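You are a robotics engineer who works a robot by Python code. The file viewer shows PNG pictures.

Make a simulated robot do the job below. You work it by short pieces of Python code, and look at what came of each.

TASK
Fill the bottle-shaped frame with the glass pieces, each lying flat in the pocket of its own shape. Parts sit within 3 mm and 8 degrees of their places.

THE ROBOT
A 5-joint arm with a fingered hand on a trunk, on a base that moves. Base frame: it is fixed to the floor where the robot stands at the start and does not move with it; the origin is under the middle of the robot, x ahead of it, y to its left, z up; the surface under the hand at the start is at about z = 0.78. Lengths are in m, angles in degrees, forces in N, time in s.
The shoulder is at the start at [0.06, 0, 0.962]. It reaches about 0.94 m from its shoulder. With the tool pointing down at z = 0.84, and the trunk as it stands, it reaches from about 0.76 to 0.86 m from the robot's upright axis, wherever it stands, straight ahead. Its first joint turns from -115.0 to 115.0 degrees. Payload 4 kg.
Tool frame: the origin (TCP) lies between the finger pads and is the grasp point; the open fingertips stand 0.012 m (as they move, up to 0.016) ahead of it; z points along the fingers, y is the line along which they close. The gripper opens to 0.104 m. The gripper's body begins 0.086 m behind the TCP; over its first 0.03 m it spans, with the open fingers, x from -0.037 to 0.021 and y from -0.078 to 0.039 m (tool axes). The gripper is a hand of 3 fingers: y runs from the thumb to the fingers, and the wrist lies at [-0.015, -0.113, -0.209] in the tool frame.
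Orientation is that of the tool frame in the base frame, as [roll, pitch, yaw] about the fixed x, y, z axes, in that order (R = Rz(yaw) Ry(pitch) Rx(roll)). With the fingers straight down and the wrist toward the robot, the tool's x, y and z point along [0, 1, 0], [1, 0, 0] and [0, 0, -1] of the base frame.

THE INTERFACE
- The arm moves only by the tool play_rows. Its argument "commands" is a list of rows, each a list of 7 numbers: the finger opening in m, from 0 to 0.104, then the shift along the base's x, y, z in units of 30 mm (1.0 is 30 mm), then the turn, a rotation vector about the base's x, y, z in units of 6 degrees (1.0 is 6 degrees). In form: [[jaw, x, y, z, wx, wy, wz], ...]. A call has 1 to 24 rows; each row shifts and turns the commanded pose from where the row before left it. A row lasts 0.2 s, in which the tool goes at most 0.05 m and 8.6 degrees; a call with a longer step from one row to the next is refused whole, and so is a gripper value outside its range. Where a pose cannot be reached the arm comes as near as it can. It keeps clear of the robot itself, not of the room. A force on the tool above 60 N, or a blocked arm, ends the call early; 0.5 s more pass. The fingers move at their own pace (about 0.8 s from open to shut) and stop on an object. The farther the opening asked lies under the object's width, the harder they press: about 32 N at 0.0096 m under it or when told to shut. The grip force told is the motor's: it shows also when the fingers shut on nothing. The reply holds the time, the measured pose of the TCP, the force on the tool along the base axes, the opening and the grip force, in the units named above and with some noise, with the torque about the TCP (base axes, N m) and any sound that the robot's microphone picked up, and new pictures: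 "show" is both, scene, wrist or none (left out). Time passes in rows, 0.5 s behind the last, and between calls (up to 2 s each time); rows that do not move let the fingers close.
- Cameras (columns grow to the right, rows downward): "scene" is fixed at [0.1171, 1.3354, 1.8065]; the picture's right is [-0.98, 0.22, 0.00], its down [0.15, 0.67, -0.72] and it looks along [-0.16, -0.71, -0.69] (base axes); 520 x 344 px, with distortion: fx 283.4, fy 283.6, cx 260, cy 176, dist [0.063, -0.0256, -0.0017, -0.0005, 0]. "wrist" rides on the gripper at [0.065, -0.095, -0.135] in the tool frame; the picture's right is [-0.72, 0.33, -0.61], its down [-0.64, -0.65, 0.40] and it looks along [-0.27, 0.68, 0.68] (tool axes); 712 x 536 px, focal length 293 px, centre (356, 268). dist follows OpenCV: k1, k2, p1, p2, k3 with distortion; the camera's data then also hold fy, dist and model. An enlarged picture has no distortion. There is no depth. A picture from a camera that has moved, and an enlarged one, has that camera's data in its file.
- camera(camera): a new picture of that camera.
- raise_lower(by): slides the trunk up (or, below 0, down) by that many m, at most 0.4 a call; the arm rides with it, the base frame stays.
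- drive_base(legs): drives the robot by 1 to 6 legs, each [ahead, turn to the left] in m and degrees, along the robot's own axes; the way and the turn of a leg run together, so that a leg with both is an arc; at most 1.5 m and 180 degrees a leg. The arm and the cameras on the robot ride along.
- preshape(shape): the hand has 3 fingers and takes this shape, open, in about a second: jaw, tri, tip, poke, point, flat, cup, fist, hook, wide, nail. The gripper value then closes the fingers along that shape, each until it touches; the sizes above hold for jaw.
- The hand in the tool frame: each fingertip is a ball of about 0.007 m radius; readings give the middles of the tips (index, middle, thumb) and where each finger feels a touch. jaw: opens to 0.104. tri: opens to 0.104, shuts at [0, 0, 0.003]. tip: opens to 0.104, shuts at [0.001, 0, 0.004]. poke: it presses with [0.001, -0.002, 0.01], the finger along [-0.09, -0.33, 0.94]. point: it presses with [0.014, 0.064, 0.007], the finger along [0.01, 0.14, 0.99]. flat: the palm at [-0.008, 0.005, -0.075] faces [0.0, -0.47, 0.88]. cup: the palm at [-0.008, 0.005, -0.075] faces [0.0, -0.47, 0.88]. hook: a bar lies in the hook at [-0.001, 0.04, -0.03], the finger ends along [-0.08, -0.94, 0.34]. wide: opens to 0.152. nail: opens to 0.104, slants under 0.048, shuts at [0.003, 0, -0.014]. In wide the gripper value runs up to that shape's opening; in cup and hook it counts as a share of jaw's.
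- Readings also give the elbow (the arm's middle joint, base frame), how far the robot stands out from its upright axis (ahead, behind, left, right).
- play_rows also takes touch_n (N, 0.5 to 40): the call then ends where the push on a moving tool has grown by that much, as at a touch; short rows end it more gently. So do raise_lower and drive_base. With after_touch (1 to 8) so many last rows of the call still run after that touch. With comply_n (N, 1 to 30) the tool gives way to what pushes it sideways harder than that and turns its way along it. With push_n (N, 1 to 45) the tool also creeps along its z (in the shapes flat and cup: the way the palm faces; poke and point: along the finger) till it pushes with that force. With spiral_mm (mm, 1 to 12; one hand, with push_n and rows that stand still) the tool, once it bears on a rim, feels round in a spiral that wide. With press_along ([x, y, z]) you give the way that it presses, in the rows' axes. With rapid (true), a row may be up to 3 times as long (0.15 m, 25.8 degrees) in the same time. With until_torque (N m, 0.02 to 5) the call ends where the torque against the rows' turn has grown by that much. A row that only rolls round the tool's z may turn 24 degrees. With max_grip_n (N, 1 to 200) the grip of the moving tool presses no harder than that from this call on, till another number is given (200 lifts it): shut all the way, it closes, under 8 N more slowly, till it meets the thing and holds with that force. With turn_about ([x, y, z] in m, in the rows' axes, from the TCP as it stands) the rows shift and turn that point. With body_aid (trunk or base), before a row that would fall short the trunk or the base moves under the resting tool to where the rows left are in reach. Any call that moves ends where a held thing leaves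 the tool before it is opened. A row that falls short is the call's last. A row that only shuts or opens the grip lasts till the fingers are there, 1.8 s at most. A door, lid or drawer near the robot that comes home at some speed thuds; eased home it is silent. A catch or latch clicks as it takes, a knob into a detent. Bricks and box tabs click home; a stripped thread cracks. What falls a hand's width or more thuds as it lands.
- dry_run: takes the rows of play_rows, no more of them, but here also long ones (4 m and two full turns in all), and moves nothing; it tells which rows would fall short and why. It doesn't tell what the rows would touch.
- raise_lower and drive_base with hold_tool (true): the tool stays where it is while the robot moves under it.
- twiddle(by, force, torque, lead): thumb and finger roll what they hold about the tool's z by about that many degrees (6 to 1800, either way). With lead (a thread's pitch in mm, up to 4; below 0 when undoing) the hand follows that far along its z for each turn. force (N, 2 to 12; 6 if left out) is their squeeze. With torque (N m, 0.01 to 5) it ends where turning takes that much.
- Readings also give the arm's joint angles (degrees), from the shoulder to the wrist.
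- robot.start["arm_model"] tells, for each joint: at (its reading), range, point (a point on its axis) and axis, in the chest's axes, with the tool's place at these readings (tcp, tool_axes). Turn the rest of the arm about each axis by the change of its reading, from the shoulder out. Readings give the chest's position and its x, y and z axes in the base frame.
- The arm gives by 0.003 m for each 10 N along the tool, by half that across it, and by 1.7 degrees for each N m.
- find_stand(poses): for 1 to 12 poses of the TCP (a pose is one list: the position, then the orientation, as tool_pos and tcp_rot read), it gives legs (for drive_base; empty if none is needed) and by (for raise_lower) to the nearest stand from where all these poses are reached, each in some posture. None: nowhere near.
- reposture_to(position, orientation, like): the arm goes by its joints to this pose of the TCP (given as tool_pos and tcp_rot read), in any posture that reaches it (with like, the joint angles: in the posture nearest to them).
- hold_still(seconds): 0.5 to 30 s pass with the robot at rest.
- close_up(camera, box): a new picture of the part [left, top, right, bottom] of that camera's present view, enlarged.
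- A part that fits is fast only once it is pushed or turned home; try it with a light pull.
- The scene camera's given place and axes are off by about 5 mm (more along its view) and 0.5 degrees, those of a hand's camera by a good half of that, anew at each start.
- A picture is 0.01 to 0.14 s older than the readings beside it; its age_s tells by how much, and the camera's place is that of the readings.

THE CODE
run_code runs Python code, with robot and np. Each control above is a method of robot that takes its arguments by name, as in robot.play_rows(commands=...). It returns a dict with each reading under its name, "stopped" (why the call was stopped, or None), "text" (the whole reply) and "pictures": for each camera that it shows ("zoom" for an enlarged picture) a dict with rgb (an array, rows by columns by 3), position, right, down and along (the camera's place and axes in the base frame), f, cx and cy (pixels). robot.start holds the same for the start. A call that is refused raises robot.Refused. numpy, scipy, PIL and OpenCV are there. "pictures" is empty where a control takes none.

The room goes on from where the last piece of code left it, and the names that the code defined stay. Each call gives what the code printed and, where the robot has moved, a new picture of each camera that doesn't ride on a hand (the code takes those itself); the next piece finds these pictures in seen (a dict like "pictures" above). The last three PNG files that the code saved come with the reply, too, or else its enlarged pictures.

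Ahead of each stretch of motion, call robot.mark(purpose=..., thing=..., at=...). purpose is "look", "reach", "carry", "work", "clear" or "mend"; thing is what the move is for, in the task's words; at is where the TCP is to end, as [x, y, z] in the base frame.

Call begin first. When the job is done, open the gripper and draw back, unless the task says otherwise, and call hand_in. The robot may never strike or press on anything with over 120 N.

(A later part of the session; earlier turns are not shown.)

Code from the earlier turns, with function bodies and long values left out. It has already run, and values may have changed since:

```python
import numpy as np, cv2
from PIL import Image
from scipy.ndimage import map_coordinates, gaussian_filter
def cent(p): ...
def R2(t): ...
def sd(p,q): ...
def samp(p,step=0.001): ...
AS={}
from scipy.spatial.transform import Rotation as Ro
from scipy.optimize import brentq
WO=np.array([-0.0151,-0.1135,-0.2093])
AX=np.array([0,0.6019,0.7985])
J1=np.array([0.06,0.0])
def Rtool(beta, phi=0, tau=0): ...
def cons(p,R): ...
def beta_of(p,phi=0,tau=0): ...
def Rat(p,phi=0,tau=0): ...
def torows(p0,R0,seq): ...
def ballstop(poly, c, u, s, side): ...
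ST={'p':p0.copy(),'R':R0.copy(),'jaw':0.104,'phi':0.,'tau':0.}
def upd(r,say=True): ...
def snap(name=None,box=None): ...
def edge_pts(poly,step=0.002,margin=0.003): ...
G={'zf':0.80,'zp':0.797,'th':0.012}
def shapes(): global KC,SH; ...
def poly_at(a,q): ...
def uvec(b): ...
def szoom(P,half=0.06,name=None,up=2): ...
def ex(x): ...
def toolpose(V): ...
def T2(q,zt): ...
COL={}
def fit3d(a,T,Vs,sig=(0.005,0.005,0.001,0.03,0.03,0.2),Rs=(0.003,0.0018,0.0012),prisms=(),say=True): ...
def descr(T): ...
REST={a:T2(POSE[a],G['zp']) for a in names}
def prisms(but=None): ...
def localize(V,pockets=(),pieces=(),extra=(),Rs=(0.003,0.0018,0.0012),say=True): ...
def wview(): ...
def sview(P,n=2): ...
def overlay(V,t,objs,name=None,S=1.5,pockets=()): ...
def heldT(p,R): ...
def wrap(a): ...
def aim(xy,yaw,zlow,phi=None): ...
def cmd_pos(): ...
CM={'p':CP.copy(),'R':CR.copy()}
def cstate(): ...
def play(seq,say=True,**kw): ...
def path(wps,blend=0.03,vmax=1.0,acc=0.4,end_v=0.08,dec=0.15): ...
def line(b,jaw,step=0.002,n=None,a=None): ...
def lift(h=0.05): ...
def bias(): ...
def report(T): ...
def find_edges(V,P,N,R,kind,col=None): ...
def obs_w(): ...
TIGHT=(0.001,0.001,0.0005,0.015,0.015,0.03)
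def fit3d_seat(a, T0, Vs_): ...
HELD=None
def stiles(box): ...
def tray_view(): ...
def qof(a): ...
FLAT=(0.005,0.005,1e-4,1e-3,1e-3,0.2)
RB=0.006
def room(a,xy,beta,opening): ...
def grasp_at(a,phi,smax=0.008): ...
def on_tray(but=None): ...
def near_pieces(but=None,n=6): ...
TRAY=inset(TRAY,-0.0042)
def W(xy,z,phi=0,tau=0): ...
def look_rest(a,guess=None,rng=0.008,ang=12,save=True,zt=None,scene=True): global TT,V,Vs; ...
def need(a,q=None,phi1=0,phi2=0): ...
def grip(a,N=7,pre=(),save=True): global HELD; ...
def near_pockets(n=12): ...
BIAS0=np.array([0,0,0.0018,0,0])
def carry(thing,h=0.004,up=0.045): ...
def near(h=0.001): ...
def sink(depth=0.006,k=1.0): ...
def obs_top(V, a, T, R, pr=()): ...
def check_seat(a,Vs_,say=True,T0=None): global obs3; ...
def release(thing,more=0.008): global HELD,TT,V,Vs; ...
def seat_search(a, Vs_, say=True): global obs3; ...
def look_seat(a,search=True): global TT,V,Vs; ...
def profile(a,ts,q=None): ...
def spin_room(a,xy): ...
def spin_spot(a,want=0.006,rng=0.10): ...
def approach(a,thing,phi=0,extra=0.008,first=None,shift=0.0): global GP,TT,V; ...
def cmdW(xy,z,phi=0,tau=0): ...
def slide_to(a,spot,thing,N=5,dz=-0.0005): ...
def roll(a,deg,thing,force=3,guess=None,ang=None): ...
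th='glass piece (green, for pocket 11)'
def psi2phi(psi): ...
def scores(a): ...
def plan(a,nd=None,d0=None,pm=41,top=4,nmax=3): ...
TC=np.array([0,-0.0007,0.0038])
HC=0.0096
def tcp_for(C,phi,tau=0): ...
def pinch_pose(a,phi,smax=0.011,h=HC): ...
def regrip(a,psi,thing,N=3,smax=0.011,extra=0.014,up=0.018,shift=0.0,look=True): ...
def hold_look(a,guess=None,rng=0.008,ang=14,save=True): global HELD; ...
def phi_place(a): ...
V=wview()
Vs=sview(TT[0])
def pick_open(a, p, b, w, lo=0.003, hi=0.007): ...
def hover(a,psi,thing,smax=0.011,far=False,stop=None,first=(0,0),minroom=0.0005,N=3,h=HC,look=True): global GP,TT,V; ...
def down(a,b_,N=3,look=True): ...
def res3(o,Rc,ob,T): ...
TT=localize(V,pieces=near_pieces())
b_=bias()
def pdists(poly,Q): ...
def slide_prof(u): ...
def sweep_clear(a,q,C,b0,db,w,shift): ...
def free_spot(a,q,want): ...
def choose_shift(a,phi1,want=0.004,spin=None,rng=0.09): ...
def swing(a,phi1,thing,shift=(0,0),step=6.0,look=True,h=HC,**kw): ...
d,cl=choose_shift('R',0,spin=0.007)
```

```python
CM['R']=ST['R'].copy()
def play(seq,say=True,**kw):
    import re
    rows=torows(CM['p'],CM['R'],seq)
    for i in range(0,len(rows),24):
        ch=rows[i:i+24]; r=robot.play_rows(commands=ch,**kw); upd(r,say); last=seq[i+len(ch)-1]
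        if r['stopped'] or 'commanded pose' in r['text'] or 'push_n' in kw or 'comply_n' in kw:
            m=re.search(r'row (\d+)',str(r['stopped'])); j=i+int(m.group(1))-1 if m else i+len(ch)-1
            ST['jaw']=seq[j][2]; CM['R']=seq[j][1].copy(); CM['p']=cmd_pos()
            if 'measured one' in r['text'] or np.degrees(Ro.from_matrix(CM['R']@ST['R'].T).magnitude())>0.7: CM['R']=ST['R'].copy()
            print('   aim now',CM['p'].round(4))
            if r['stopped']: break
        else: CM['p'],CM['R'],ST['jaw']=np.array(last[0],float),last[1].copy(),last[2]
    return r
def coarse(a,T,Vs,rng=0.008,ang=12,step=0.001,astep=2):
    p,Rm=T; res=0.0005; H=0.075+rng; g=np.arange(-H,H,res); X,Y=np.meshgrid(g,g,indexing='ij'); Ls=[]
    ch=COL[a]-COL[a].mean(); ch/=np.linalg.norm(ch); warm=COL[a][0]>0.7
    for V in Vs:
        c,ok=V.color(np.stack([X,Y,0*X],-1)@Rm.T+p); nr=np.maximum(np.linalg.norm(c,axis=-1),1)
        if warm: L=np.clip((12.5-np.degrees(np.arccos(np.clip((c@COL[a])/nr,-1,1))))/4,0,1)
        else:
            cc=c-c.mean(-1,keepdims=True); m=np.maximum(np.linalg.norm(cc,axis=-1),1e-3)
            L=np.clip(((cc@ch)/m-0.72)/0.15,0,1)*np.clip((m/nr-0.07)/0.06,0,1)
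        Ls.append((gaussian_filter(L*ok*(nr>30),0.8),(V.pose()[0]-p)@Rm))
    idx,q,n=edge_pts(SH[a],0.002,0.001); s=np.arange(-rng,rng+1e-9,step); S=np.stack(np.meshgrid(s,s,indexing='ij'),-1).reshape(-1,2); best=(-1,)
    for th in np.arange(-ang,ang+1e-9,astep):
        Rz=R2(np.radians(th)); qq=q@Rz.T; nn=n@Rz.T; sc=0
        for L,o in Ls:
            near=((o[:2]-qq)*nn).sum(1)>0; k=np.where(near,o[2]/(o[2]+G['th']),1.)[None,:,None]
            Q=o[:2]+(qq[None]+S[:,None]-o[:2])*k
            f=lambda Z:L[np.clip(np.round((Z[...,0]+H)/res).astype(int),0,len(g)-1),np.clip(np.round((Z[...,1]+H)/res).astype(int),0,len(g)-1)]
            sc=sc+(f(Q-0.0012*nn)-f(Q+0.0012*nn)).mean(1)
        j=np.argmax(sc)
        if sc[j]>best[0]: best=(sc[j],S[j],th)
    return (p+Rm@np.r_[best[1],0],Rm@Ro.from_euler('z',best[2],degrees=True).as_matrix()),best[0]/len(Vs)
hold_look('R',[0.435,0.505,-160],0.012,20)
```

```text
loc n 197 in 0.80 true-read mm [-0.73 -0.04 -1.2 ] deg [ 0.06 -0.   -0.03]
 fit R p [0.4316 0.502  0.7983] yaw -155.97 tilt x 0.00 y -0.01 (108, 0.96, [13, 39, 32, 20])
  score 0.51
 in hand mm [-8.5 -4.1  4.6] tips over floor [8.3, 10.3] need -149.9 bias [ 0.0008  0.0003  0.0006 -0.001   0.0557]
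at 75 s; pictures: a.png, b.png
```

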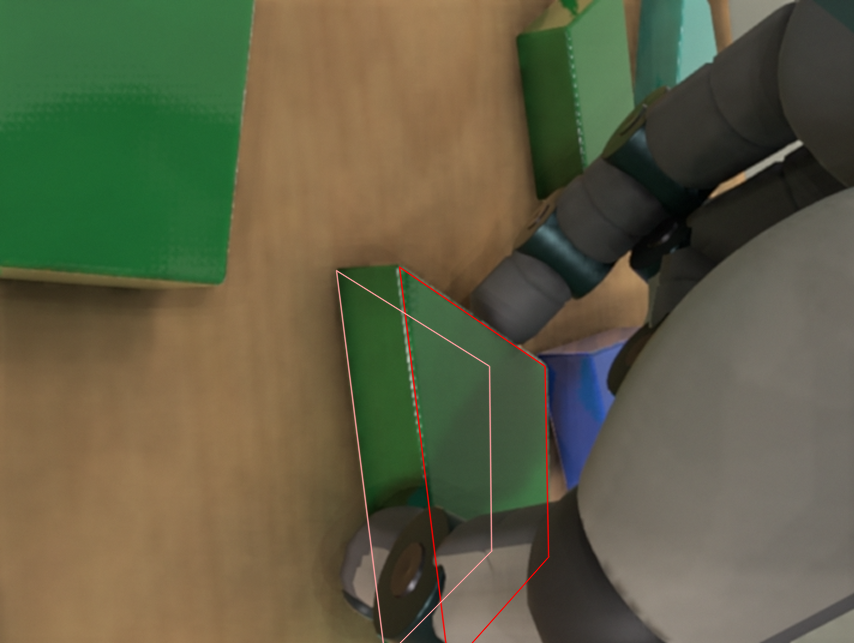

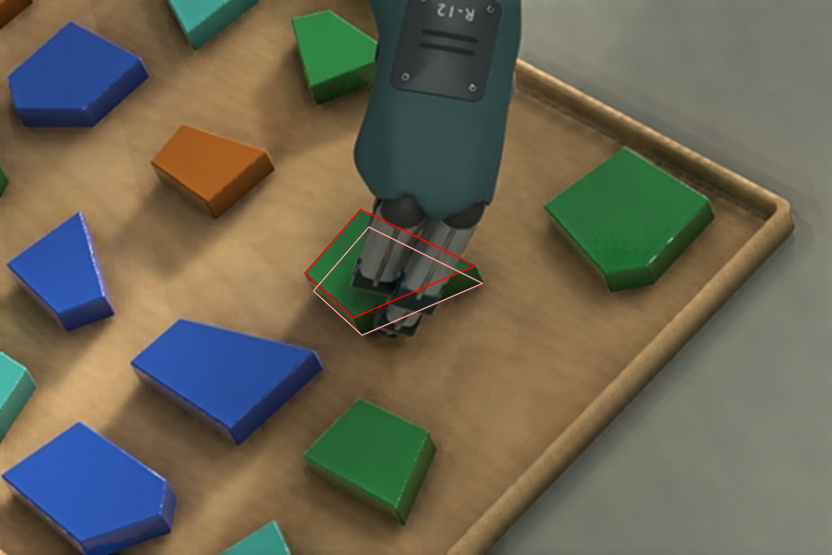

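```python
def pinch(poly,beta,smax=0.008,rmin=0.007):
    c=cent(poly); u=uvec(beta); out=[]
    for s in np.arange(-smax,smax+1e-6,0.001):
        f=ballstop(poly,c,u,s,1); t=ballstop(poly,c,u,s,-1)
        ang=max(abs(f[1]),abs(t[1])); rm=min(f[2],t[2])
        out.append((ang+abs(s)*500+max(0,rmin-rm)*4000,ang,s,rm,f[0]+t[0]-2*RB,(f[0]-t[0])/2))
    return min(out)
SC={}
for a in on_tray():
    q=qof(a); d0=beta_of([*q[:2],0.8])-q[2]; S1,S2=scores(a); ts=np.arange(-180,181,2); s=np.array([S1[int(round((d0-t)/2))%180] for t in ts]); o=[]
    for i in range(1,len(ts)-1):
        if s[i]<26 and s[i]==s[max(0,i-8):i+9].min() and (not o or ts[i]-o[-1][0]>10):
            l=i;h=i
            while l>0 and s[l-1]<26:l-=1
            while h<len(ts)-1 and s[h+1]<26:h+=1
            o.append((int(ts[i]),int(s[i]),int(ts[l]),int(ts[h])))
    print(a,'need %.0f'%need(a),'r %.3f'%np.linalg.norm(q[:2]-J1),o)
    for p in plan(a,top=2,pm=43): print('      ',p)
```

```text
A need 84 r 0.717 [(-108, 1, -124, -90), (-24, 6, -42, -8), (72, 1, 56, 90), (156, 6, 138, 172)]
       (85, [(14, 37, 17), (-37, 24, 13)], None)
       (98, [(16, 37, 15), (-37, 26, 16)], (10, 4))
B need -73 r 0.649 [(-112, 0, -134, -96), (-30, 8, -46, -14), (68, 0, 46, 84), (150, 8, 134, 166)]
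       (64, [(38, -35, 17)], None)
       (75, [(36, -37, 15)], (30, 11))
C need 97 r 0.588 [(-106, 8, -124, -98), (-28, 8, -44, -10), (74, 8, 56, 82), (152, 8, 136, 170)]
       (114, [(18, 43, 18), (-41, 31, 16)], None)
       (130, [(18, 43, 18), (-39, 33, 18)], (22, 9))
D need -69 r 0.757 [(-138, 8, -144, -130), (-26, 17, -34, -18), (42, 8, 36, 50), (154, 17, 146, 162)]
       (97, [(32, -37, 23)], None)
       (121, [(28, -41, 19)], (-36, 25))
E need 10 r 0.695 [(-104, 23, -106, -104), (-74, 9, -86, -64), (-4, 3, -26, 16), (76, 23, 74, 76), (106, 9, 94, 116), (176, 3, 154, 180)]
       (31, [(2, 12, 4)], None)
       (53, [(4, 14, 3)], (8, 8))
F need -90 r 0.627 [(-178, 17, -180, -168), (-106, 0, -126, -86), (-28, 14, -38, -20), (2, 17, -4, 12), (74, 0, 54, 94), (152, 14, 142, 160)]
       (66, [(28, -32, 15), (34, 4, 13)], None)
       (87, [(28, -32, 15), (32, 2, 15)], (14, 2))
G need -83 r 0.562 [(-166, 6, -180, -146), (-100, 19, -104, -96), (14, 6, -2, 34), (80, 19, 76, 84)]
       (168, [(14, -43, 27), (43, 17, 19)], None)
       (188, [(12, -43, 25), (43, 15, 21)], (18, 19))
H need -64 r 0.688 [(-166, 10, -180, -150), (-74, 13, -84, -64), (14, 10, 0, 30), (106, 13, 96, 116)]
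       (95, [(-6, -37, 19), (41, 8, 16)], None)
       (114, [(-6, -37, 19), (39, 6, 18)], (10, 14))
I need 114 r 0.620 [(-100, 7, -114, -86), (-8, 7, -26, 10), (80, 7, 66, 94), (172, 7, 154, 180)]
       (99, [(-2, 37, 18), (-41, 34, 7)], None)
       (112, [(0, 37, 16), (-33, 32, 17), (16, 28, 13)], None)
J need 10 r 0.749 [(-126, 12, -132, -112), (-62, 13, -72, -56), (-6, 2, -28, 14), (54, 12, 48, 68), (118, 13, 108, 124), (174, 2, 152, 180)]
       (31, [(6, 16, 2)], None)
       (53, [(6, 16, 2)], (8, 9))
K need 99 r 0.751 [(-174, 2, -180, -152), (-64, 14, -78, -62), (6, 2, -18, 28), (116, 14, 102, 118)]
       (128, [(-24, 43, 20), (-43, -11, 18)], None)
       (147, [(-22, 43, 18), (-43, -9, 20)], (-16, 15))
L need -43 r 0.690 [(-86, 0, -106, -74), (-4, 8, -20, 12), (94, 0, 74, 106), (176, 8, 160, 180)]
       (45, [(10, -33, 14)], None)
       (68, [(10, -33, 14)], (34, 11))
M need 9 r 0.765 [(-166, 18, -172, -158), (-54, 14, -68, -50), (14, 18, 8, 22), (126, 14, 112, 130)]
       (47, [(-14, -5, 18)], None)
       (69, [(-14, -5, 18)], (-6, 18))
N need -157 r 0.698 [(-174, 2, -180, -150), (-94, 12, -104, -80), (6, 2, -16, 30), (86, 12, 76, 100)]
       (131, [(10, -37, 18), (41, -37, 17), (35, 3, 14)], None)
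       (154, [(10, -37, 18), (41, -37, 17), (35, 3, 14)], (6, 12))
P need 125 r 0.549 [(-166, 13, -178, -154), (-60, 9, -76, -54), (14, 13, 2, 26), (120, 9, 104, 126)]
       (140, [(-24, 43, 24), (-43, 15, 17)], None)
       (150, [(-22, 43, 22), (-43, 17, 19)], (6, 10))
R need -150 r 0.625 [(-172, 6, -180, -152), (-74, 18, -82, -68), (8, 6, -8, 28), (106, 18, 98, 112)]
       (162, [(2, -37, 17), (37, -43, 19), (43, 12, 16)], None)
       (181, [(2, -37, 17), (37, -43, 19), (41, 10, 18)], (14, 14))
S need -141 r 0.567 [(-158, 6, -176, -138), (-72, 7, -90, -56), (22, 6, 4, 42), (108, 7, 90, 124)]
       (147, [(-10, -43, 19), (39, -37, 7), (39, 7, 16)], None)
       (168, [(-10, -43, 19), (39, -37, 7), (37, 5, 18)], (10, 14))
at 75 s; pictures: none, as the robot has not moved
```

```python
def Rj(al,thv,j7):
    # pose from the joints: bearing, lean of the roll axis from straight down (outward +), wrist roll
    R00=Rtool(0); a0=R00@AX; t0=np.degrees(np.arctan2(a0[0],-a0[2]))
    return Ro.from_euler('z',al,degrees=True).as_matrix()@Ro.from_euler('y',-(thv-t0),degrees=True).as_matrix()@Ro.from_rotvec(a0*np.radians(j7)).as_matrix()@R00
def Rfrom(p,thv,j7):
    al=np.degrees(np.arctan2(p[1]-J1[1],p[0]-J1[0]))
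    for _ in range(6): Wp=np.asarray(p)+Rj(al,thv,j7)@WO; al=np.degrees(np.arctan2(Wp[1]-J1[1],Wp[0]-J1[0]))
    return Rj(al,thv,j7)
def wrist_of(p,R):
    Wp=np.asarray(p)+R@WO; al=np.degrees(np.arctan2(Wp[1]-J1[1],Wp[0]-J1[0])); a=R@AX
    thv=np.degrees(np.arctan2(a[:2]@uvec(al),-a[2])); D=Ro.from_matrix(Rj(al,thv,0).T@R).as_rotvec()
    return thv,np.degrees(D@AX)
print(wrist_of(CM['p'],CM['R']),ST['r']['joint angles'])
def Rflip(p,phi,tau=0):
    al=np.degrees(np.arctan2(p[1]-J1[1],p[0]-J1[0])); g=al+180-np.degrees(np.arctan(1.327*np.sin(np.radians(phi))))
    return Rtool(brentq(lambda b:cons(p,Rtool(b,phi,tau)),g-35,g+35),phi,tau)
def wpath(p0,R0,pts,R1,jaws,w0=0.1,w1=0.9,blend=0.02,end_v=0.08,dec=0.15):
    # path through the points while the wrist joints go from R0 to R1 between the shares w0 and w1 of the way
    Wp=[np.r_[p0,0]]+[np.r_[q,i+1] for i,q in enumerate(pts)]; P=[Wp[0]]
    for i in range(1,len(Wp)):
        l=P[-1]
        if i<len(Wp)-1:
            a,b,c=Wp[i-1],Wp[i],Wp[i+1]; s=b+(a-b)*min(0.5,blend/np.linalg.norm((a-b)[:3])); e=b+(c-b)*min(0.5,blend/np.linalg.norm((c-b)[:3]))
            P+=[l+(s-l)*t for t in np.linspace(0,1,40)[1:]]+[(1-t)**2*s+2*t*(1-t)*b+t*t*e for t in np.linspace(0,1,30)[1:]]
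        else: P+=[l+(Wp[i]-l)*t for t in np.linspace(0,1,40)[1:]]
    P=np.array(P); D=np.r_[0,np.cumsum(np.linalg.norm(np.diff(P[:,:3],axis=0),axis=1))]; g=np.linspace(0,D[-1],400); P=np.stack([np.interp(g,D,P[:,k]) for k in range(4)],-1)
    A=np.array(wrist_of(p0,R0)); B=np.array(wrist_of(pts[-1],R1)); u=np.clip((g-w0)/(D[-1]-w1-w0),0,1); u=0.5*u+0.5*u*u*(3-2*u); Q=np.c_[P,A+(B-A)*u[:,None]]
    Rs=Ro.from_matrix([Rfrom(q[:3],q[4],q[5]) for q in Q])
    S=np.r_[0,np.cumsum(np.maximum(np.linalg.norm(np.diff(P[:,:3],axis=0),axis=1)/0.046,np.degrees((Rs[1:]*Rs[:-1].inv()).magnitude())/7.9))]; gg=np.linspace(0,S[-1],800)
    v=np.minimum(1,np.minimum(np.sqrt(0.12**2+0.8*gg),np.sqrt(end_v**2+2*dec*(S[-1]-gg)))); T=np.r_[0,np.cumsum(np.diff(gg)/(0.5*(v[1:]+v[:-1])))]; n=int(np.ceil(T[-1]))
    ss=np.interp(np.arange(1,n+1)/n*T[-1],T,gg); Q=np.stack([np.interp(ss,S,Q[:,k]) for k in range(6)],-1)
    return [(q[:3],Rfrom(q[:3],q[4],q[5]),jaws[min(len(pts)-1,int(q[3]-1e-9))]) for q in Q]
def dry(seq):
    k=int(np.ceil(len(seq)/24)); s=seq[::-1][::k][::-1]; return robot.dry_run(commands=torows(CM['p'],CM['R'],s))['text'].split('\n')[0]
for xy in ([0.405,0.443],[0.41,0.45],[0.415,0.458],[0.3345,0.4965],[0.574,0.109]):
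    p=np.r_[xy,0.80]; R1=Rflip(p,-14); seq=wpath(CM['p'],CM['R'],[CM['p']+[0,0,0.05],p+[0,0,0.05],p],R1,[0.05]*3,0.02,0.02)
    print(xy,np.round(wrist_of(p,R1),1),len(seq),dry(seq))
for psi in (-14,-10,-6):
    p,b,w,ang,s,C=pinch_pose('R',psi2phi(psi)); print(psi,'w %.4f ang %.0f s %.3f'%(w,ang,s),room('R',p[:2],b,w))
```

```text
(np.float64(43.7485654712465), np.float64(-38.799260169484434)) [-55.3, 32.9, 0.0, 103.7, 0.0, -0.4, -38.8]
[0.405, 0.443] [-39.2 157.5] 32 every row is in reach
[0.41, 0.45] [-39.2 157.5] 32 would fall short: row 15, 16 (row 15: joint 4 at its end (1 is at the shoulder); short by 0.005 m and 6.0 degrees; the last pose is in reach with the trunk moved by 0.05 m; with body_aid the robot looks for a place from which the rows are in reach)
[0.415, 0.458] [-39.2 157.5] 32 would fall short: row 14, 15, 16 (row 14: joint 4 at its end (1 is at the shoulder); short by 0.002 m and 3.0 degrees; no clear posture reaches the last pose from here; with body_aid the robot looks for a place from which the rows are in reach)
[0.3345, 0.4965] [-39.2 157.5] 31 would fall short: row 15, 16 (row 15: joint 4 at its end (1 is at the shoulder); short by 0.006 m and 5.0 degrees; the last pose is in reach with the trunk moved by 0.05 m; with body_aid the robot looks for a place from which the rows are in reach)
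[0.574, 0.109] [-39.2 157.5] 37 every row is in reach
-14 w 0.0399 ang 13 s 0.000 [(8.3, 'L'), (32.8, 'S')]
-10 w 0.0396 ang 8 s 0.000 [(7.3, 'L'), (34.2, 'S')]
-6 w 0.0396 ang 8 s 0.000 [(6.2, 'L'), (35.5, 'S')]
at 75 s; pictures: scene
```

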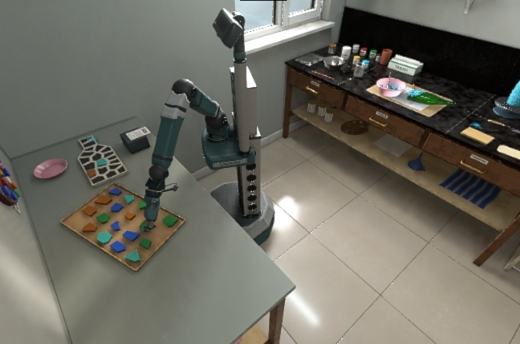

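```python
b_=hover('R',-10,th,stop=False); print(b_.round(4))
down('R',b_)
```

```text
R pinch phi 7.6 w 0.0396 ang 8 s 0.000 open 0.0502 slack 0.0037 [(7.3, 'L'), (34.2, 'S')]
t 79.0 p [0.4334, 0.5022, 0.8167] beta 41.33 phi 7.70 tau -0.50 F [-0.3, 1.1, -0.1] w 0.049 g 0.2 stop None
[-0.0005  0.0001 -0.0002  0.      0.    ]
t 80.1 p [0.4328, 0.5022, 0.7994] beta 41.35 phi 7.60 tau -0.40 F [0.2, -0.5, -0.2] w 0.049 g 0.0 stop None
t 81.5 p [0.4354, 0.5026, 0.7986] beta 41.33 phi 7.60 tau -0.50 F [-0.6, 0.2, -1.0] w 0.0385 g 2.4 stop None
[[-0.0003, 0.0256, 0.0039], [-0.0091, -0.0049, -0.0505], [-0.0006, -0.0254, 0.0026]] [[-0.0002, 0.0203, 0.0038], None, [0.0011, -0.02, 0.0023]]
 loc n 303 in 0.86 true-read mm [-0.83  0.32  0.37] deg [-0.13 -0.11  0.22]
 fit R p [0.4307 0.5014 0.7985] yaw -155.92 tilt x -0.00 y -0.02 (164, 0.84, [21, 58, 49, 9])
  score 0.66
 in hand mm [ 1.4 -3.9  0.7] tips over floor [8.9, 9.7] need -149.9 bias [-0.0008  0.0006  0.0013  0.2015  0.4897]
at 82 s; pictures: scene, a.png, b.png
```

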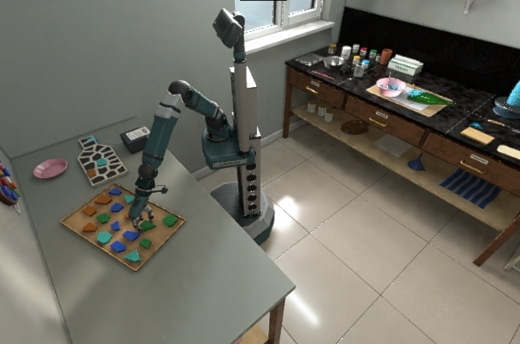

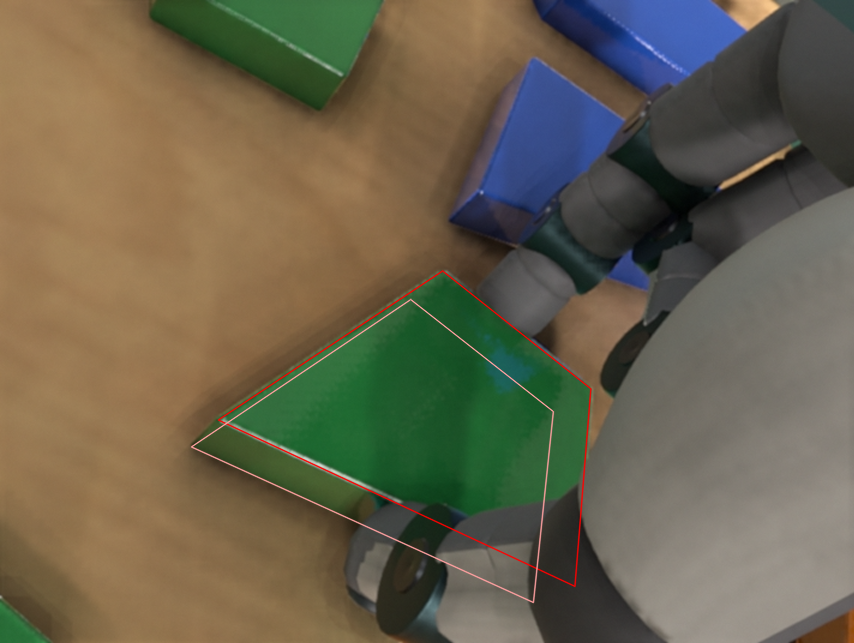

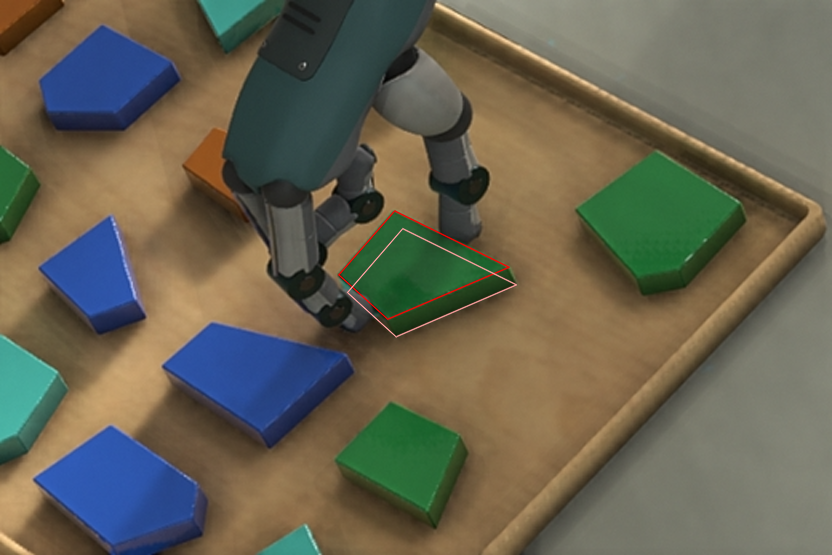

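```python
def phi_place(a,add=0):
    tp,tR=TT; y=tR[:,1]; d=np.degrees(np.arctan2(y[1],y[0]))-qof(a)[2]+add; off=R2(np.radians(-qof(a)[2]))@(tp[:2]-qof(a)[:2])
    f=lambda ph: wrap(beta_of([*(KC[AS[a]]+off),0.81],ph)-d)
    return brentq(f,-55,55) if f(-55)*f(55)<0 and abs(f(0))<60 else None
pe=phi_place('R',180); C=(TT[0]+TT[1]@TC)[:2]; d=np.array([0.408,0.447])-C
db=beta_of([0.408,0.447,0.8],pe)-ST['beta']; cl=sweep_clear('R',qof('R'),C,ST['beta'],db,0.04,d); print(pe,db,cl)
assert cl>0.002
swing('R',pe,th,d,h=0.0093+0.0003)
T,_=fit3d('R',REST['R'],[V,Vs],sig=(0.002,0.002,0.002,0.1,0.1,0.1))
```

```text
-14.411983890725633 29.03640486723851 0.0104455182766094
t 84.0 p [0.4088, 0.4501, 0.8002] beta 70.60 phi -14.60 tau -0.39 F [0.3, 0.4, 0.3] w 0.038 g 2.4 stop None
[[-0.0003, 0.0256, 0.0039], [-0.0088, -0.0029, -0.052], [-0.0006, -0.0254, 0.0026]] [[0.0004, 0.0197, 0.0034], None, [0.0007, -0.02, 0.0024]]
 expect [   0.406     0.4442 -126.6517]
 loc n 189 in 0.92 true-read mm [-1.15 -0.32 -0.14] deg [ 0.06 -0.12  0.03]
 fit R p [0.408  0.4468 0.7983] yaw -125.58 tilt x -0.00 y 0.00 (93, 0.62, [16, 7, 24, 11])
  score 0.41
 in hand mm [-0.8 -2.8  2. ] tips over floor [10.2, 11.1] need 178.2 bias [-0.0011 -0.0012  0.0008  0.281   0.4826]
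 fit R p [0.4054 0.4463 0.7995] yaw -127.83 tilt x -0.66 y -1.94 (113, 0.93, [22, 30, 42, 11])
at 84 s; pictures: scene, a.png, b.png
```

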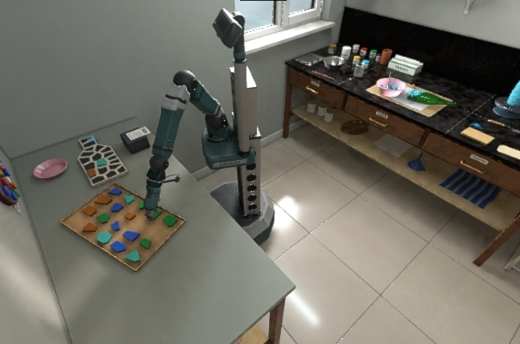

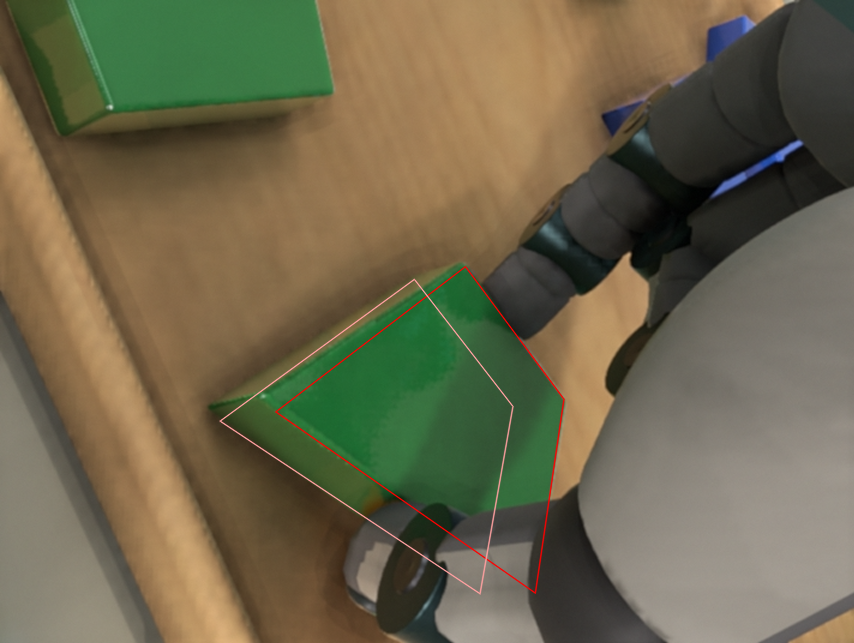

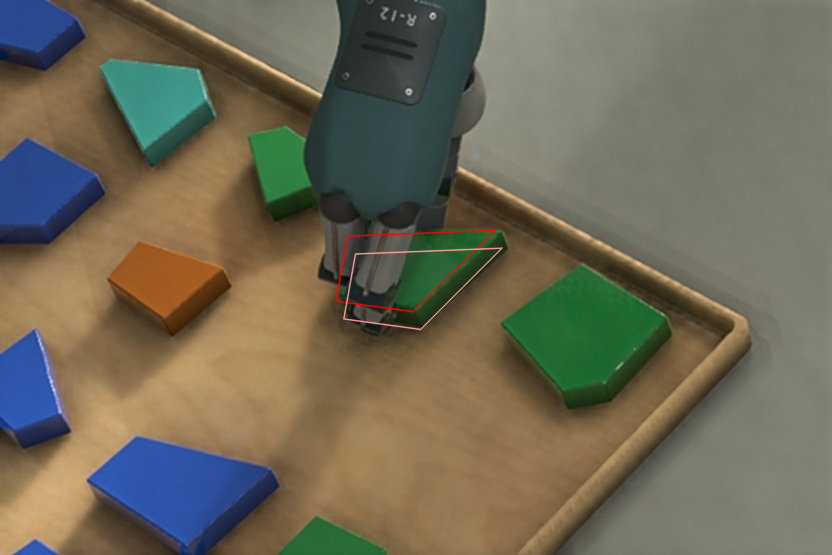

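```python
FLIP=[False]
def beta_of(p,phi=0,tau=0,flip=None):
    al=np.degrees(np.arctan2(p[1]-J1[1],p[0]-J1[0])); fl=FLIP[0] if flip is None else flip
    g=al-np.degrees(np.arctan(1.327*np.sin(np.radians(phi))))+(180 if fl else 0)
    return brentq(lambda b:cons(p,Rtool(b,phi,tau)),g-35,g+35)
def need(a,q=None,f1=False,f2=False):
    q=qof(a) if q is None else q
    return wrap(beta_of([*q[:2],0.8],0,0,f1)-beta_of([*KC[AS[a]],0.81],0,0,f2)-q[2])
REST['R']=T2([0.4054,0.4463,-127.8],G['zp'])
robot.mark(purpose='clear',thing=th,at=list(CM['p']+[0,0,0.07]))
play(line(cstate(),0.052,n=1))
r=upd(robot.raise_lower(by=0.07)); CM['p']=cmd_pos(); print(CM['p'],r['chest position'])
look_rest('R',None,0.005,8); print(need('R',f1=True))
FLIP[0]=True
for psi in (12,16,20,24):
    p,b,w,ang,s,C=pinch_pose('R',psi2phi(psi),0.007); print(psi,p.round(4),'w %.4f ang %.0f s %.3f'%(w,ang,s),room('R',p[:2],b,w))
phi=psi2phi(20); p,b,w,ang,s,C=pinch_pose('R',phi,0.007); ph=p+[0,0,0.0165]; R1=Rat(ph,phi); FLIP[0]=False
seq=wpath(CM['p'],CM['R'],[ph+[0,0,0.03],ph],R1,[0.052]*2,0.0,0.015); print(len(seq),dry(seq+[(p,R1,0.052)]))
```

```text
t 85.1 p [0.4087, 0.4474, 0.8001] beta 70.50 phi -14.60 tau -0.39 F [-0.1, 0.0, 0.4] w 0.0505 g 0.0 stop None
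t 86.5 p [0.4074, 0.4485, 0.8702] beta 70.50 phi -14.60 tau -0.39 F [-0.2, 0.1, 0.1] w 0.0515 g 0.0 stop None
[0.4079375  0.44833333 0.87070833] [-0.0006, -0.0001, 1.0332]
 loc n 311 in 0.87 true-read mm [-0.23  0.41 -1.17] deg [ 0.01 -0.06  0.06]
 fit R p [0.4057 0.4455 0.7983] yaw -127.77 tilt x -0.01 y -0.01 (186, 0.99, [38, 31, 76, 40])
  score 0.71
3.5275048548813857
12 [0.4069 0.4464 0.7997] w 0.0399 ang 13 s 0.000 [(11.5, 'rim'), (41.3, 'S')]
16 [0.4071 0.4465 0.7997] w 0.0396 ang 10 s 0.000 [(12.5, 'rim'), (39.7, 'S')]
20 [0.4073 0.4467 0.7996] w 0.0396 ang 6 s 0.000 [(13.4, 'rim'), (38.1, 'S')]
24 [0.4075 0.4469 0.7995] w 0.0397 ang 10 s 0.000 [(14.5, 'rim'), (36.5, 'S')]
29 every row is in reach
at 87 s; pictures: scene, a.png, b.png
```

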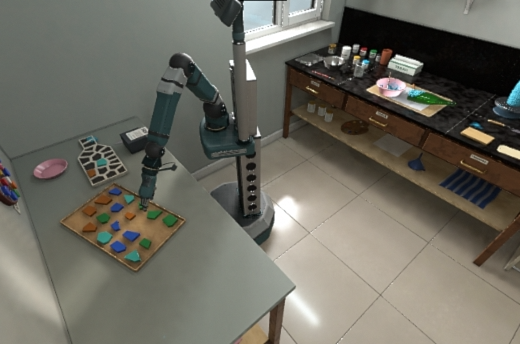

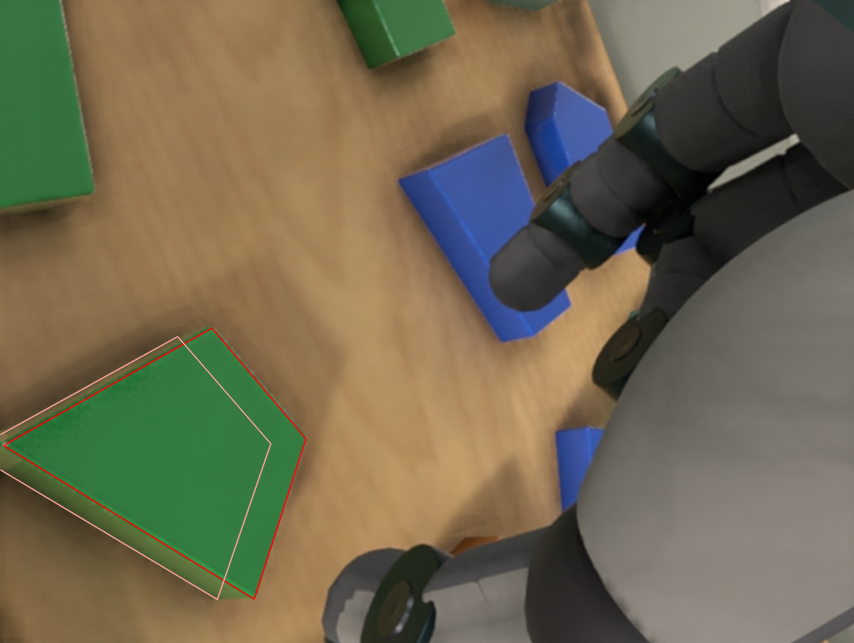

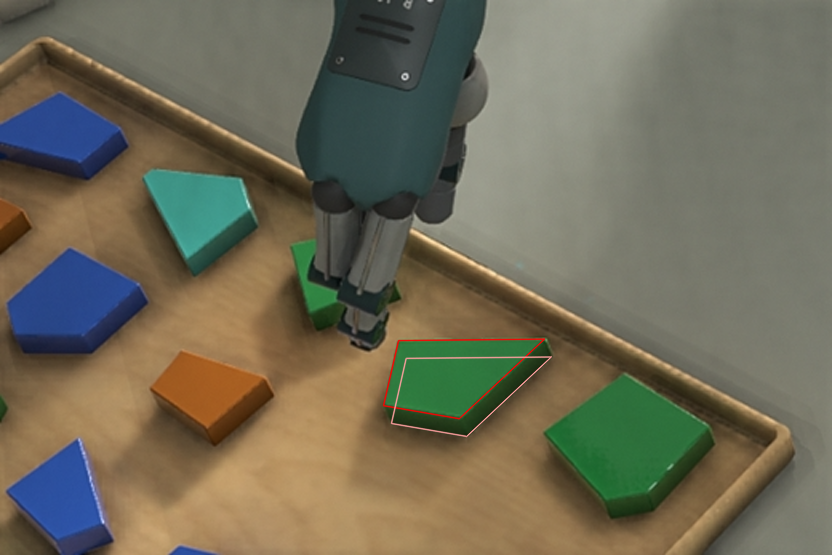

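```python
def fit24(seq):
    # squeeze a slightly longer move into one call so that it flows without a halt
    if len(seq)<=24 or len(seq)>38: return seq,{}
    from scipy.spatial.transform import Slerp
    P=np.array([CM['p']]+[s[0] for s in seq]); sl=Slerp(np.arange(len(P)),Ro.from_matrix([CM['R']]+[s[1] for s in seq])); n=len(seq)
    tail=4; u=np.r_[np.linspace(0,n-tail,24-tail+1)[1:],np.arange(n-tail+1,n+1)]; out=[]
    for t in u:
        p=np.array([np.interp(t,np.arange(len(P)),P[:,k]) for k in range(3)]); out.append((p,Rfrom(p,*wrist_of(p,sl(t).as_matrix())),seq[int(np.ceil(t-1e-9))-1][2]))
    return out,{'rapid':True}
def flow(seq,**kw):
    s,k=fit24(seq); return play(s,**k,**kw)
robot.mark(purpose='reach',thing=th,at=[float(v) for v in p])
op=round(w+0.014,4); GP=(p,phi,op,b,0.0); seq=[(s[0],s[1],op) for s in seq]
r=flow(seq); FLIP[0]=True; print(r['joint angles'],r['fingertips'])
V=wview(); TT=localize(V,pieces=near_pieces()); b_=bias(); print(b_.round(4)); snap('a.png'); szoom(ST['p']+[0,0,0.05],0.12,'b.png');
```

```text
t 91.9 p [0.4072, 0.4467, 0.8152] beta -107.84 phi -16.20 tau -0.19 F [-0.5, 0.4, 0.3] w 0.0527 g 0.1 stop None
[-52.0, 75.1, 0.0, 31.0, 0.0, 114.1, 154.3] [[-0.0005, 0.0346, 0.0047], [-0.0098, -0.0036, -0.0475], [-0.0002, -0.0352, 0.0028]]
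 loc n 235 in 0.93 true-read mm [-0.31 -2.11 -0.05] deg [-0.26  0.01  0.03]
[4.000e-04 2.100e-03 1.000e-03 1.867e-01 4.502e-01]
at 92 s; pictures: scene, a.png, b.png
```

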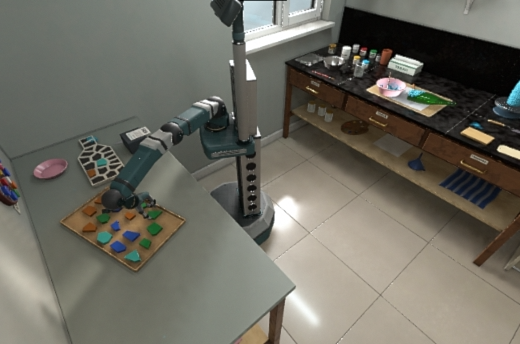

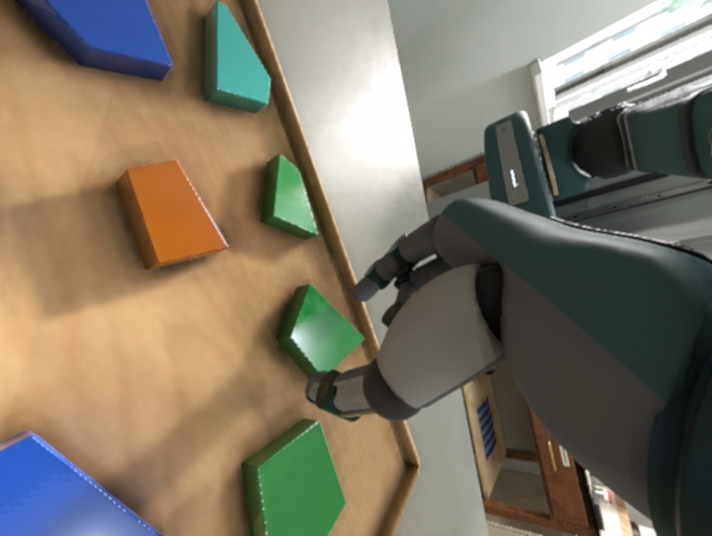

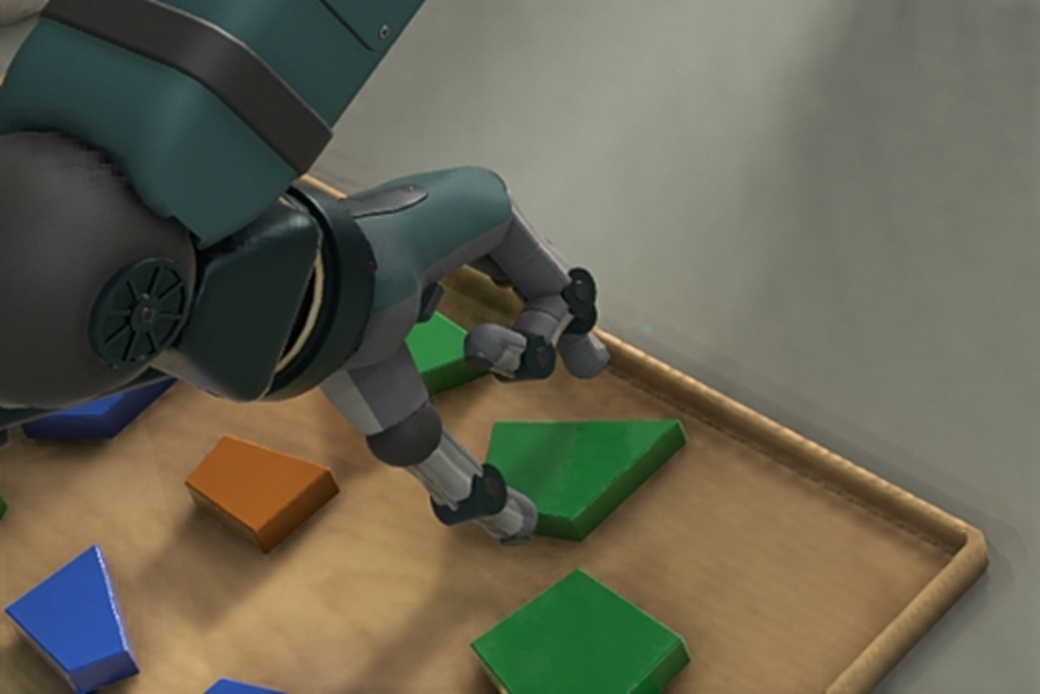

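```python
SOFT=(0.004,0.004,0.0012,0.04,0.04,0.15)
def look_rest(a,guess=None,rng=0.008,ang=12,save=True,sig=FLAT):
    global V,Vs,TT
    V=wview(); TT=localize(V,pieces=near_pieces(a)); Vs=sview(TT[0]); vs=[V,Vs]
    T0,sc=coarse(a,T2(qof(a) if guess is None else guess,G['zp']),vs,rng,ang)
    REST[a],info=fit3d(a,T0,vs,sig=sig,Rs=(0.0025,0.0018,0.0012),prisms=prisms(a)); print('  score %.2f'%sc)
    if save: pair(a,REST[a])
    return REST[a]
def pair(a,T,pockets=(),name='a.png'):
    A_=overlay(V,V.tiles[3],[(a,T)],None,1,pockets); B_=overlay(Vs,Vs.tiles[0],[(a,T)],None,2.5,pockets); h,w=B_.shape[:2]
    Image.fromarray(np.hstack([A_,B_[h//2-288:h//2+248,w//2-330:w//2+330]])).save(name)
def hold_look(a,guess=None,rng=0.008,ang=14,save=True,sig=FLAT):
    global HELD
    T=look_rest(a,guess,rng,ang,save,sig); tp,tR=TT; HELD=(a,tR.T@(T[0]-tp),tR.T@T[1]); r=ST['r']
    print(' in hand mm',(HELD[1]*1000).round(1),'tips over floor',[float(round((tp+tR@np.array(t))[2]*1000-G['floor']*1000,1)) for t in r['fingertips'][::2]],'need %.1f'%need(a,f1=FLIP[0]),'bias',bias().round(4))
b_[:2]*=0.7
down('R',b_,N=7)
FLIP[0]=False; x=aim(KC[11],0,G['zf']+0.004); FLIP[0]=True; print(x, descr(heldT(x[:3],Rtool(beta_of(x[:3],x[3],x[4],False),x[3],x[4]))))
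```

```text
t 93.2 p [0.408, 0.4477, 0.7998] beta -107.69 phi -16.10 tau -0.38 F [-0.9, 0.1, -0.5] w 0.0527 g 0.0 stop None
t 94.7 p [0.4082, 0.4478, 0.7997] beta -107.84 phi -16.20 tau -0.19 F [-0.2, 0.5, 1.1] w 0.0366 g 7.2 stop None
[[0.0007, 0.0244, 0.0042], [-0.009, -0.0039, -0.0521], [0.0, -0.0258, 0.0032]] [[-0.0005, 0.0195, 0.0042], None, [-0.0004, -0.0208, 0.0031]]
 loc n 136 in 0.83 true-read mm [-0.62 -1.16  1.25] deg [-0.08  0.13  0.13]
 fit R p [0.4055 0.4463 0.7984] yaw -127.89 tilt x -0.00 y 0.01 (155, 0.76, [8, 34, 67, 9])
  score 0.60
 in hand mm [-1.1  1.   2.9] tips over floor [10.5, 11.4] need 3.7 bias [-1.000e-04  1.100e-03 -3.000e-04  3.800e-01  3.105e-01]
[ 7.69468637e-01 -8.52030950e-03  8.18014930e-01 -1.66612647e+01
 -3.07833022e-01] p [ 0.7711 -0.01    0.8155] yaw -0.00 tilt x -0.34 y -0.13
at 95 s; pictures: scene, a.png
```

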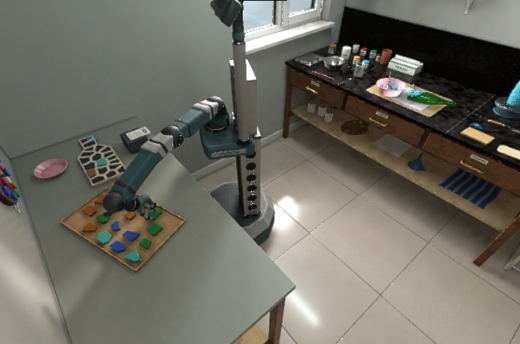

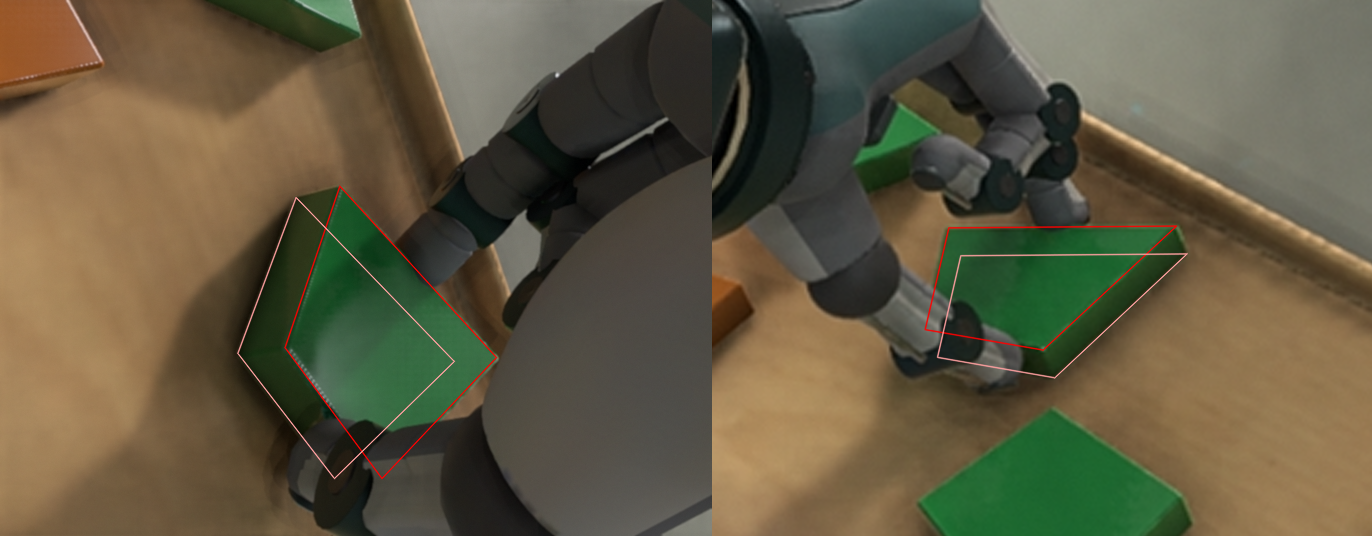

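```python
robot.mark(purpose='carry',thing=th,at=[float(x[0]),float(x[1]),0.811])
t0_=V.tiles[3]['rgb']
c=cstate(); c[2]+=0.015; r=play(line(c,0,0.005)); print(r['fingertips'],r.get('touch'))
V=wview(); TT=localize(V,pieces=near_pieces('R')); T,_=fit3d('R',heldT(*TT),[V],sig=TIGHT,Rs=(0.0018,0.0012))
print(((TT[1].T@(T[0]-TT[0])-HELD[1])*1000).round(2))
Image.fromarray(np.hstack([t0_,V.tiles[3]['rgb']])).save('a.png')
```

```text
t 95.9 p [0.4077, 0.4474, 0.8159] beta -107.74 phi -16.20 tau -0.19 F [0.2, -0.5, -1.6] w 0.0366 g 7.5 stop None
[[0.0007, 0.0244, 0.0042], [-0.0095, -0.0024, -0.059], [0.0, -0.0258, 0.0032]] [[0.0005, 0.02, 0.0042], None, [-0.0009, -0.0215, 0.0037]]
 loc n 154 in 0.88 true-read mm [-1.53 -1.78  0.36] deg [-0.08 -0.03  0.07]
 fit R p [0.4043 0.4456 0.8142] yaw -127.70 tilt x -0.31 y 0.16 (86, 0.95, [12, 18, 32, 20])
[ 0.02 -0.43 -0.48]
at 96 s; pictures: scene, a.png
```

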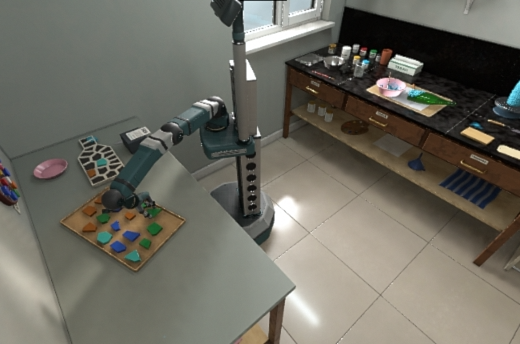

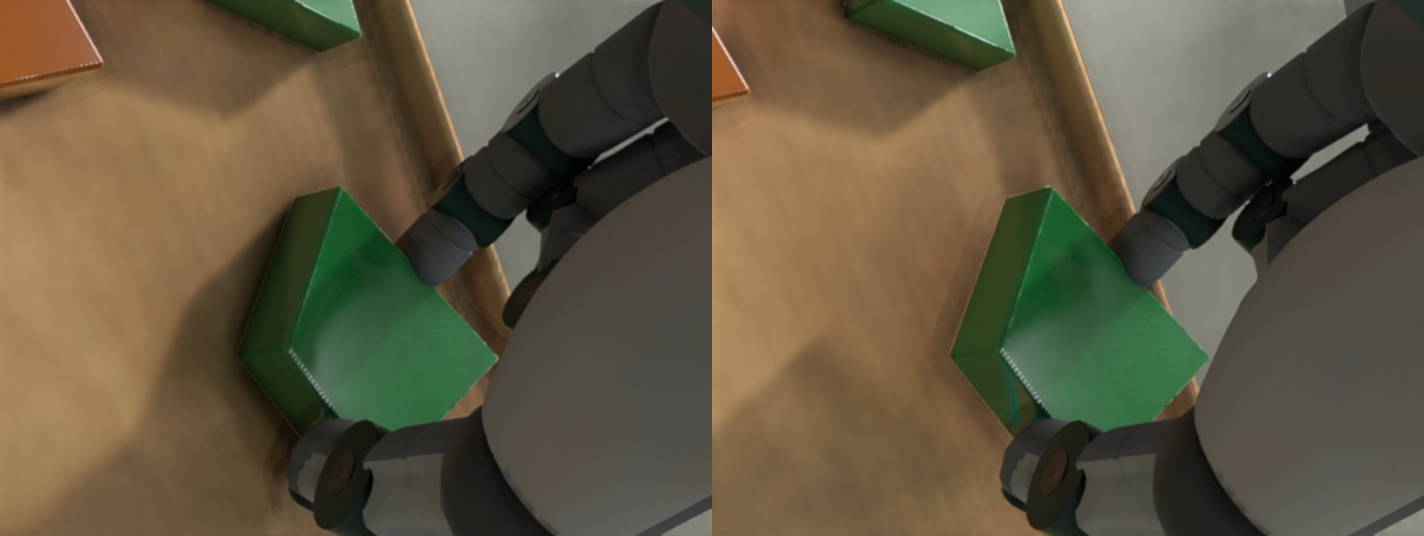

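```python
def look_held(pockets,save=True,rng=0.003,ang=4,sig=TIGHT):
    global HELD,V,Vs,TT
    a=HELD[0]; V=wview(); Tg=heldT(*toolpose(V)); tp,tR=localize(V,pockets,(),extra=[(SH[a],Tg)]); Vs=sview(tp)
    T0,sc=coarse(a,heldT(tp,tR),[V],rng,ang); T,info=fit3d(a,T0,[V,Vs],sig=sig,Rs=(0.0015,0.001),prisms=prisms(a))
    new=(a,tR.T@(T[0]-tp),tR.T@T[1])
    print(' slip mm',((new[1]-HELD[1])*1000).round(2),'deg',np.degrees(Ro.from_matrix(new[2]@HELD[2].T).as_rotvec()).round(1),'score %.2f'%sc); HELD=new; TT=(tp,tR)
    report(T)
    if save: pair(a,T,[AS[a]])
    return T
def carry_flip(thing,to_flip=False,h=0.004):
    a=HELD[0]; FLIP[0]=to_flip; x=aim(KC[AS[a]],0,G['zf']+h)+BIAS0; R1=Rat(x[:3],x[3],x[4]); REST.pop(a,None)
    seq=wpath(CM['p'],CM['R'],[np.r_[CM['p'][:2],0.875],np.r_[x[:2],0.875],x[:3]],R1,[0,0,0],0.025,0.035,blend=0.03)
    d=dry(seq); print(len(seq),d); assert d.startswith('every')
    robot.mark(purpose='carry',thing=thing,at=[float(x[0]),float(x[1]),float(x[2]-h-0.004)])
    r=flow(seq); print(r['fingertips'],r.get('touch')); T=look_held(near_pockets()); print(' bias',bias().round(4))
carry_flip(th)
```

```text
26 every row is in reach
t 101.0 p [0.7712, -0.0088, 0.8187] beta 20.10 phi -16.80 tau -0.67 F [-0.5, 0.3, -0.6] w 0.0366 g 7.5 stop None
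[[0.0007, 0.0244, 0.0042], [-0.0086, -0.002, -0.059], [0.0, -0.0258, 0.0032]] [[-0.0002, 0.0206, 0.0044], None, [-0.0009, -0.021, 0.0027]]
 loc n 392 in 0.96 true-read mm [-0.22 -0.08 -1.41] deg [0.07 0.03 0.17]
 fit R p [ 0.7726 -0.0107  0.8145] yaw 0.07 tilt x -0.79 y -0.95 (153, 0.87, [10, 43, 62, 18])
 slip mm [-0.24 -0.12  0.37] deg [-0.2 -0.6  0.1] score 0.76
 err mm [ 1.66 -0.78] yaw 0.07 play [ 2.4  0.3 -0.2  2.6] bottom over rim [2.6 3.2 4.  2.8]
 bias [-0.0015  0.0004  0.0025  0.067   0.3556]
at 101 s; pictures: scene, a.png
```

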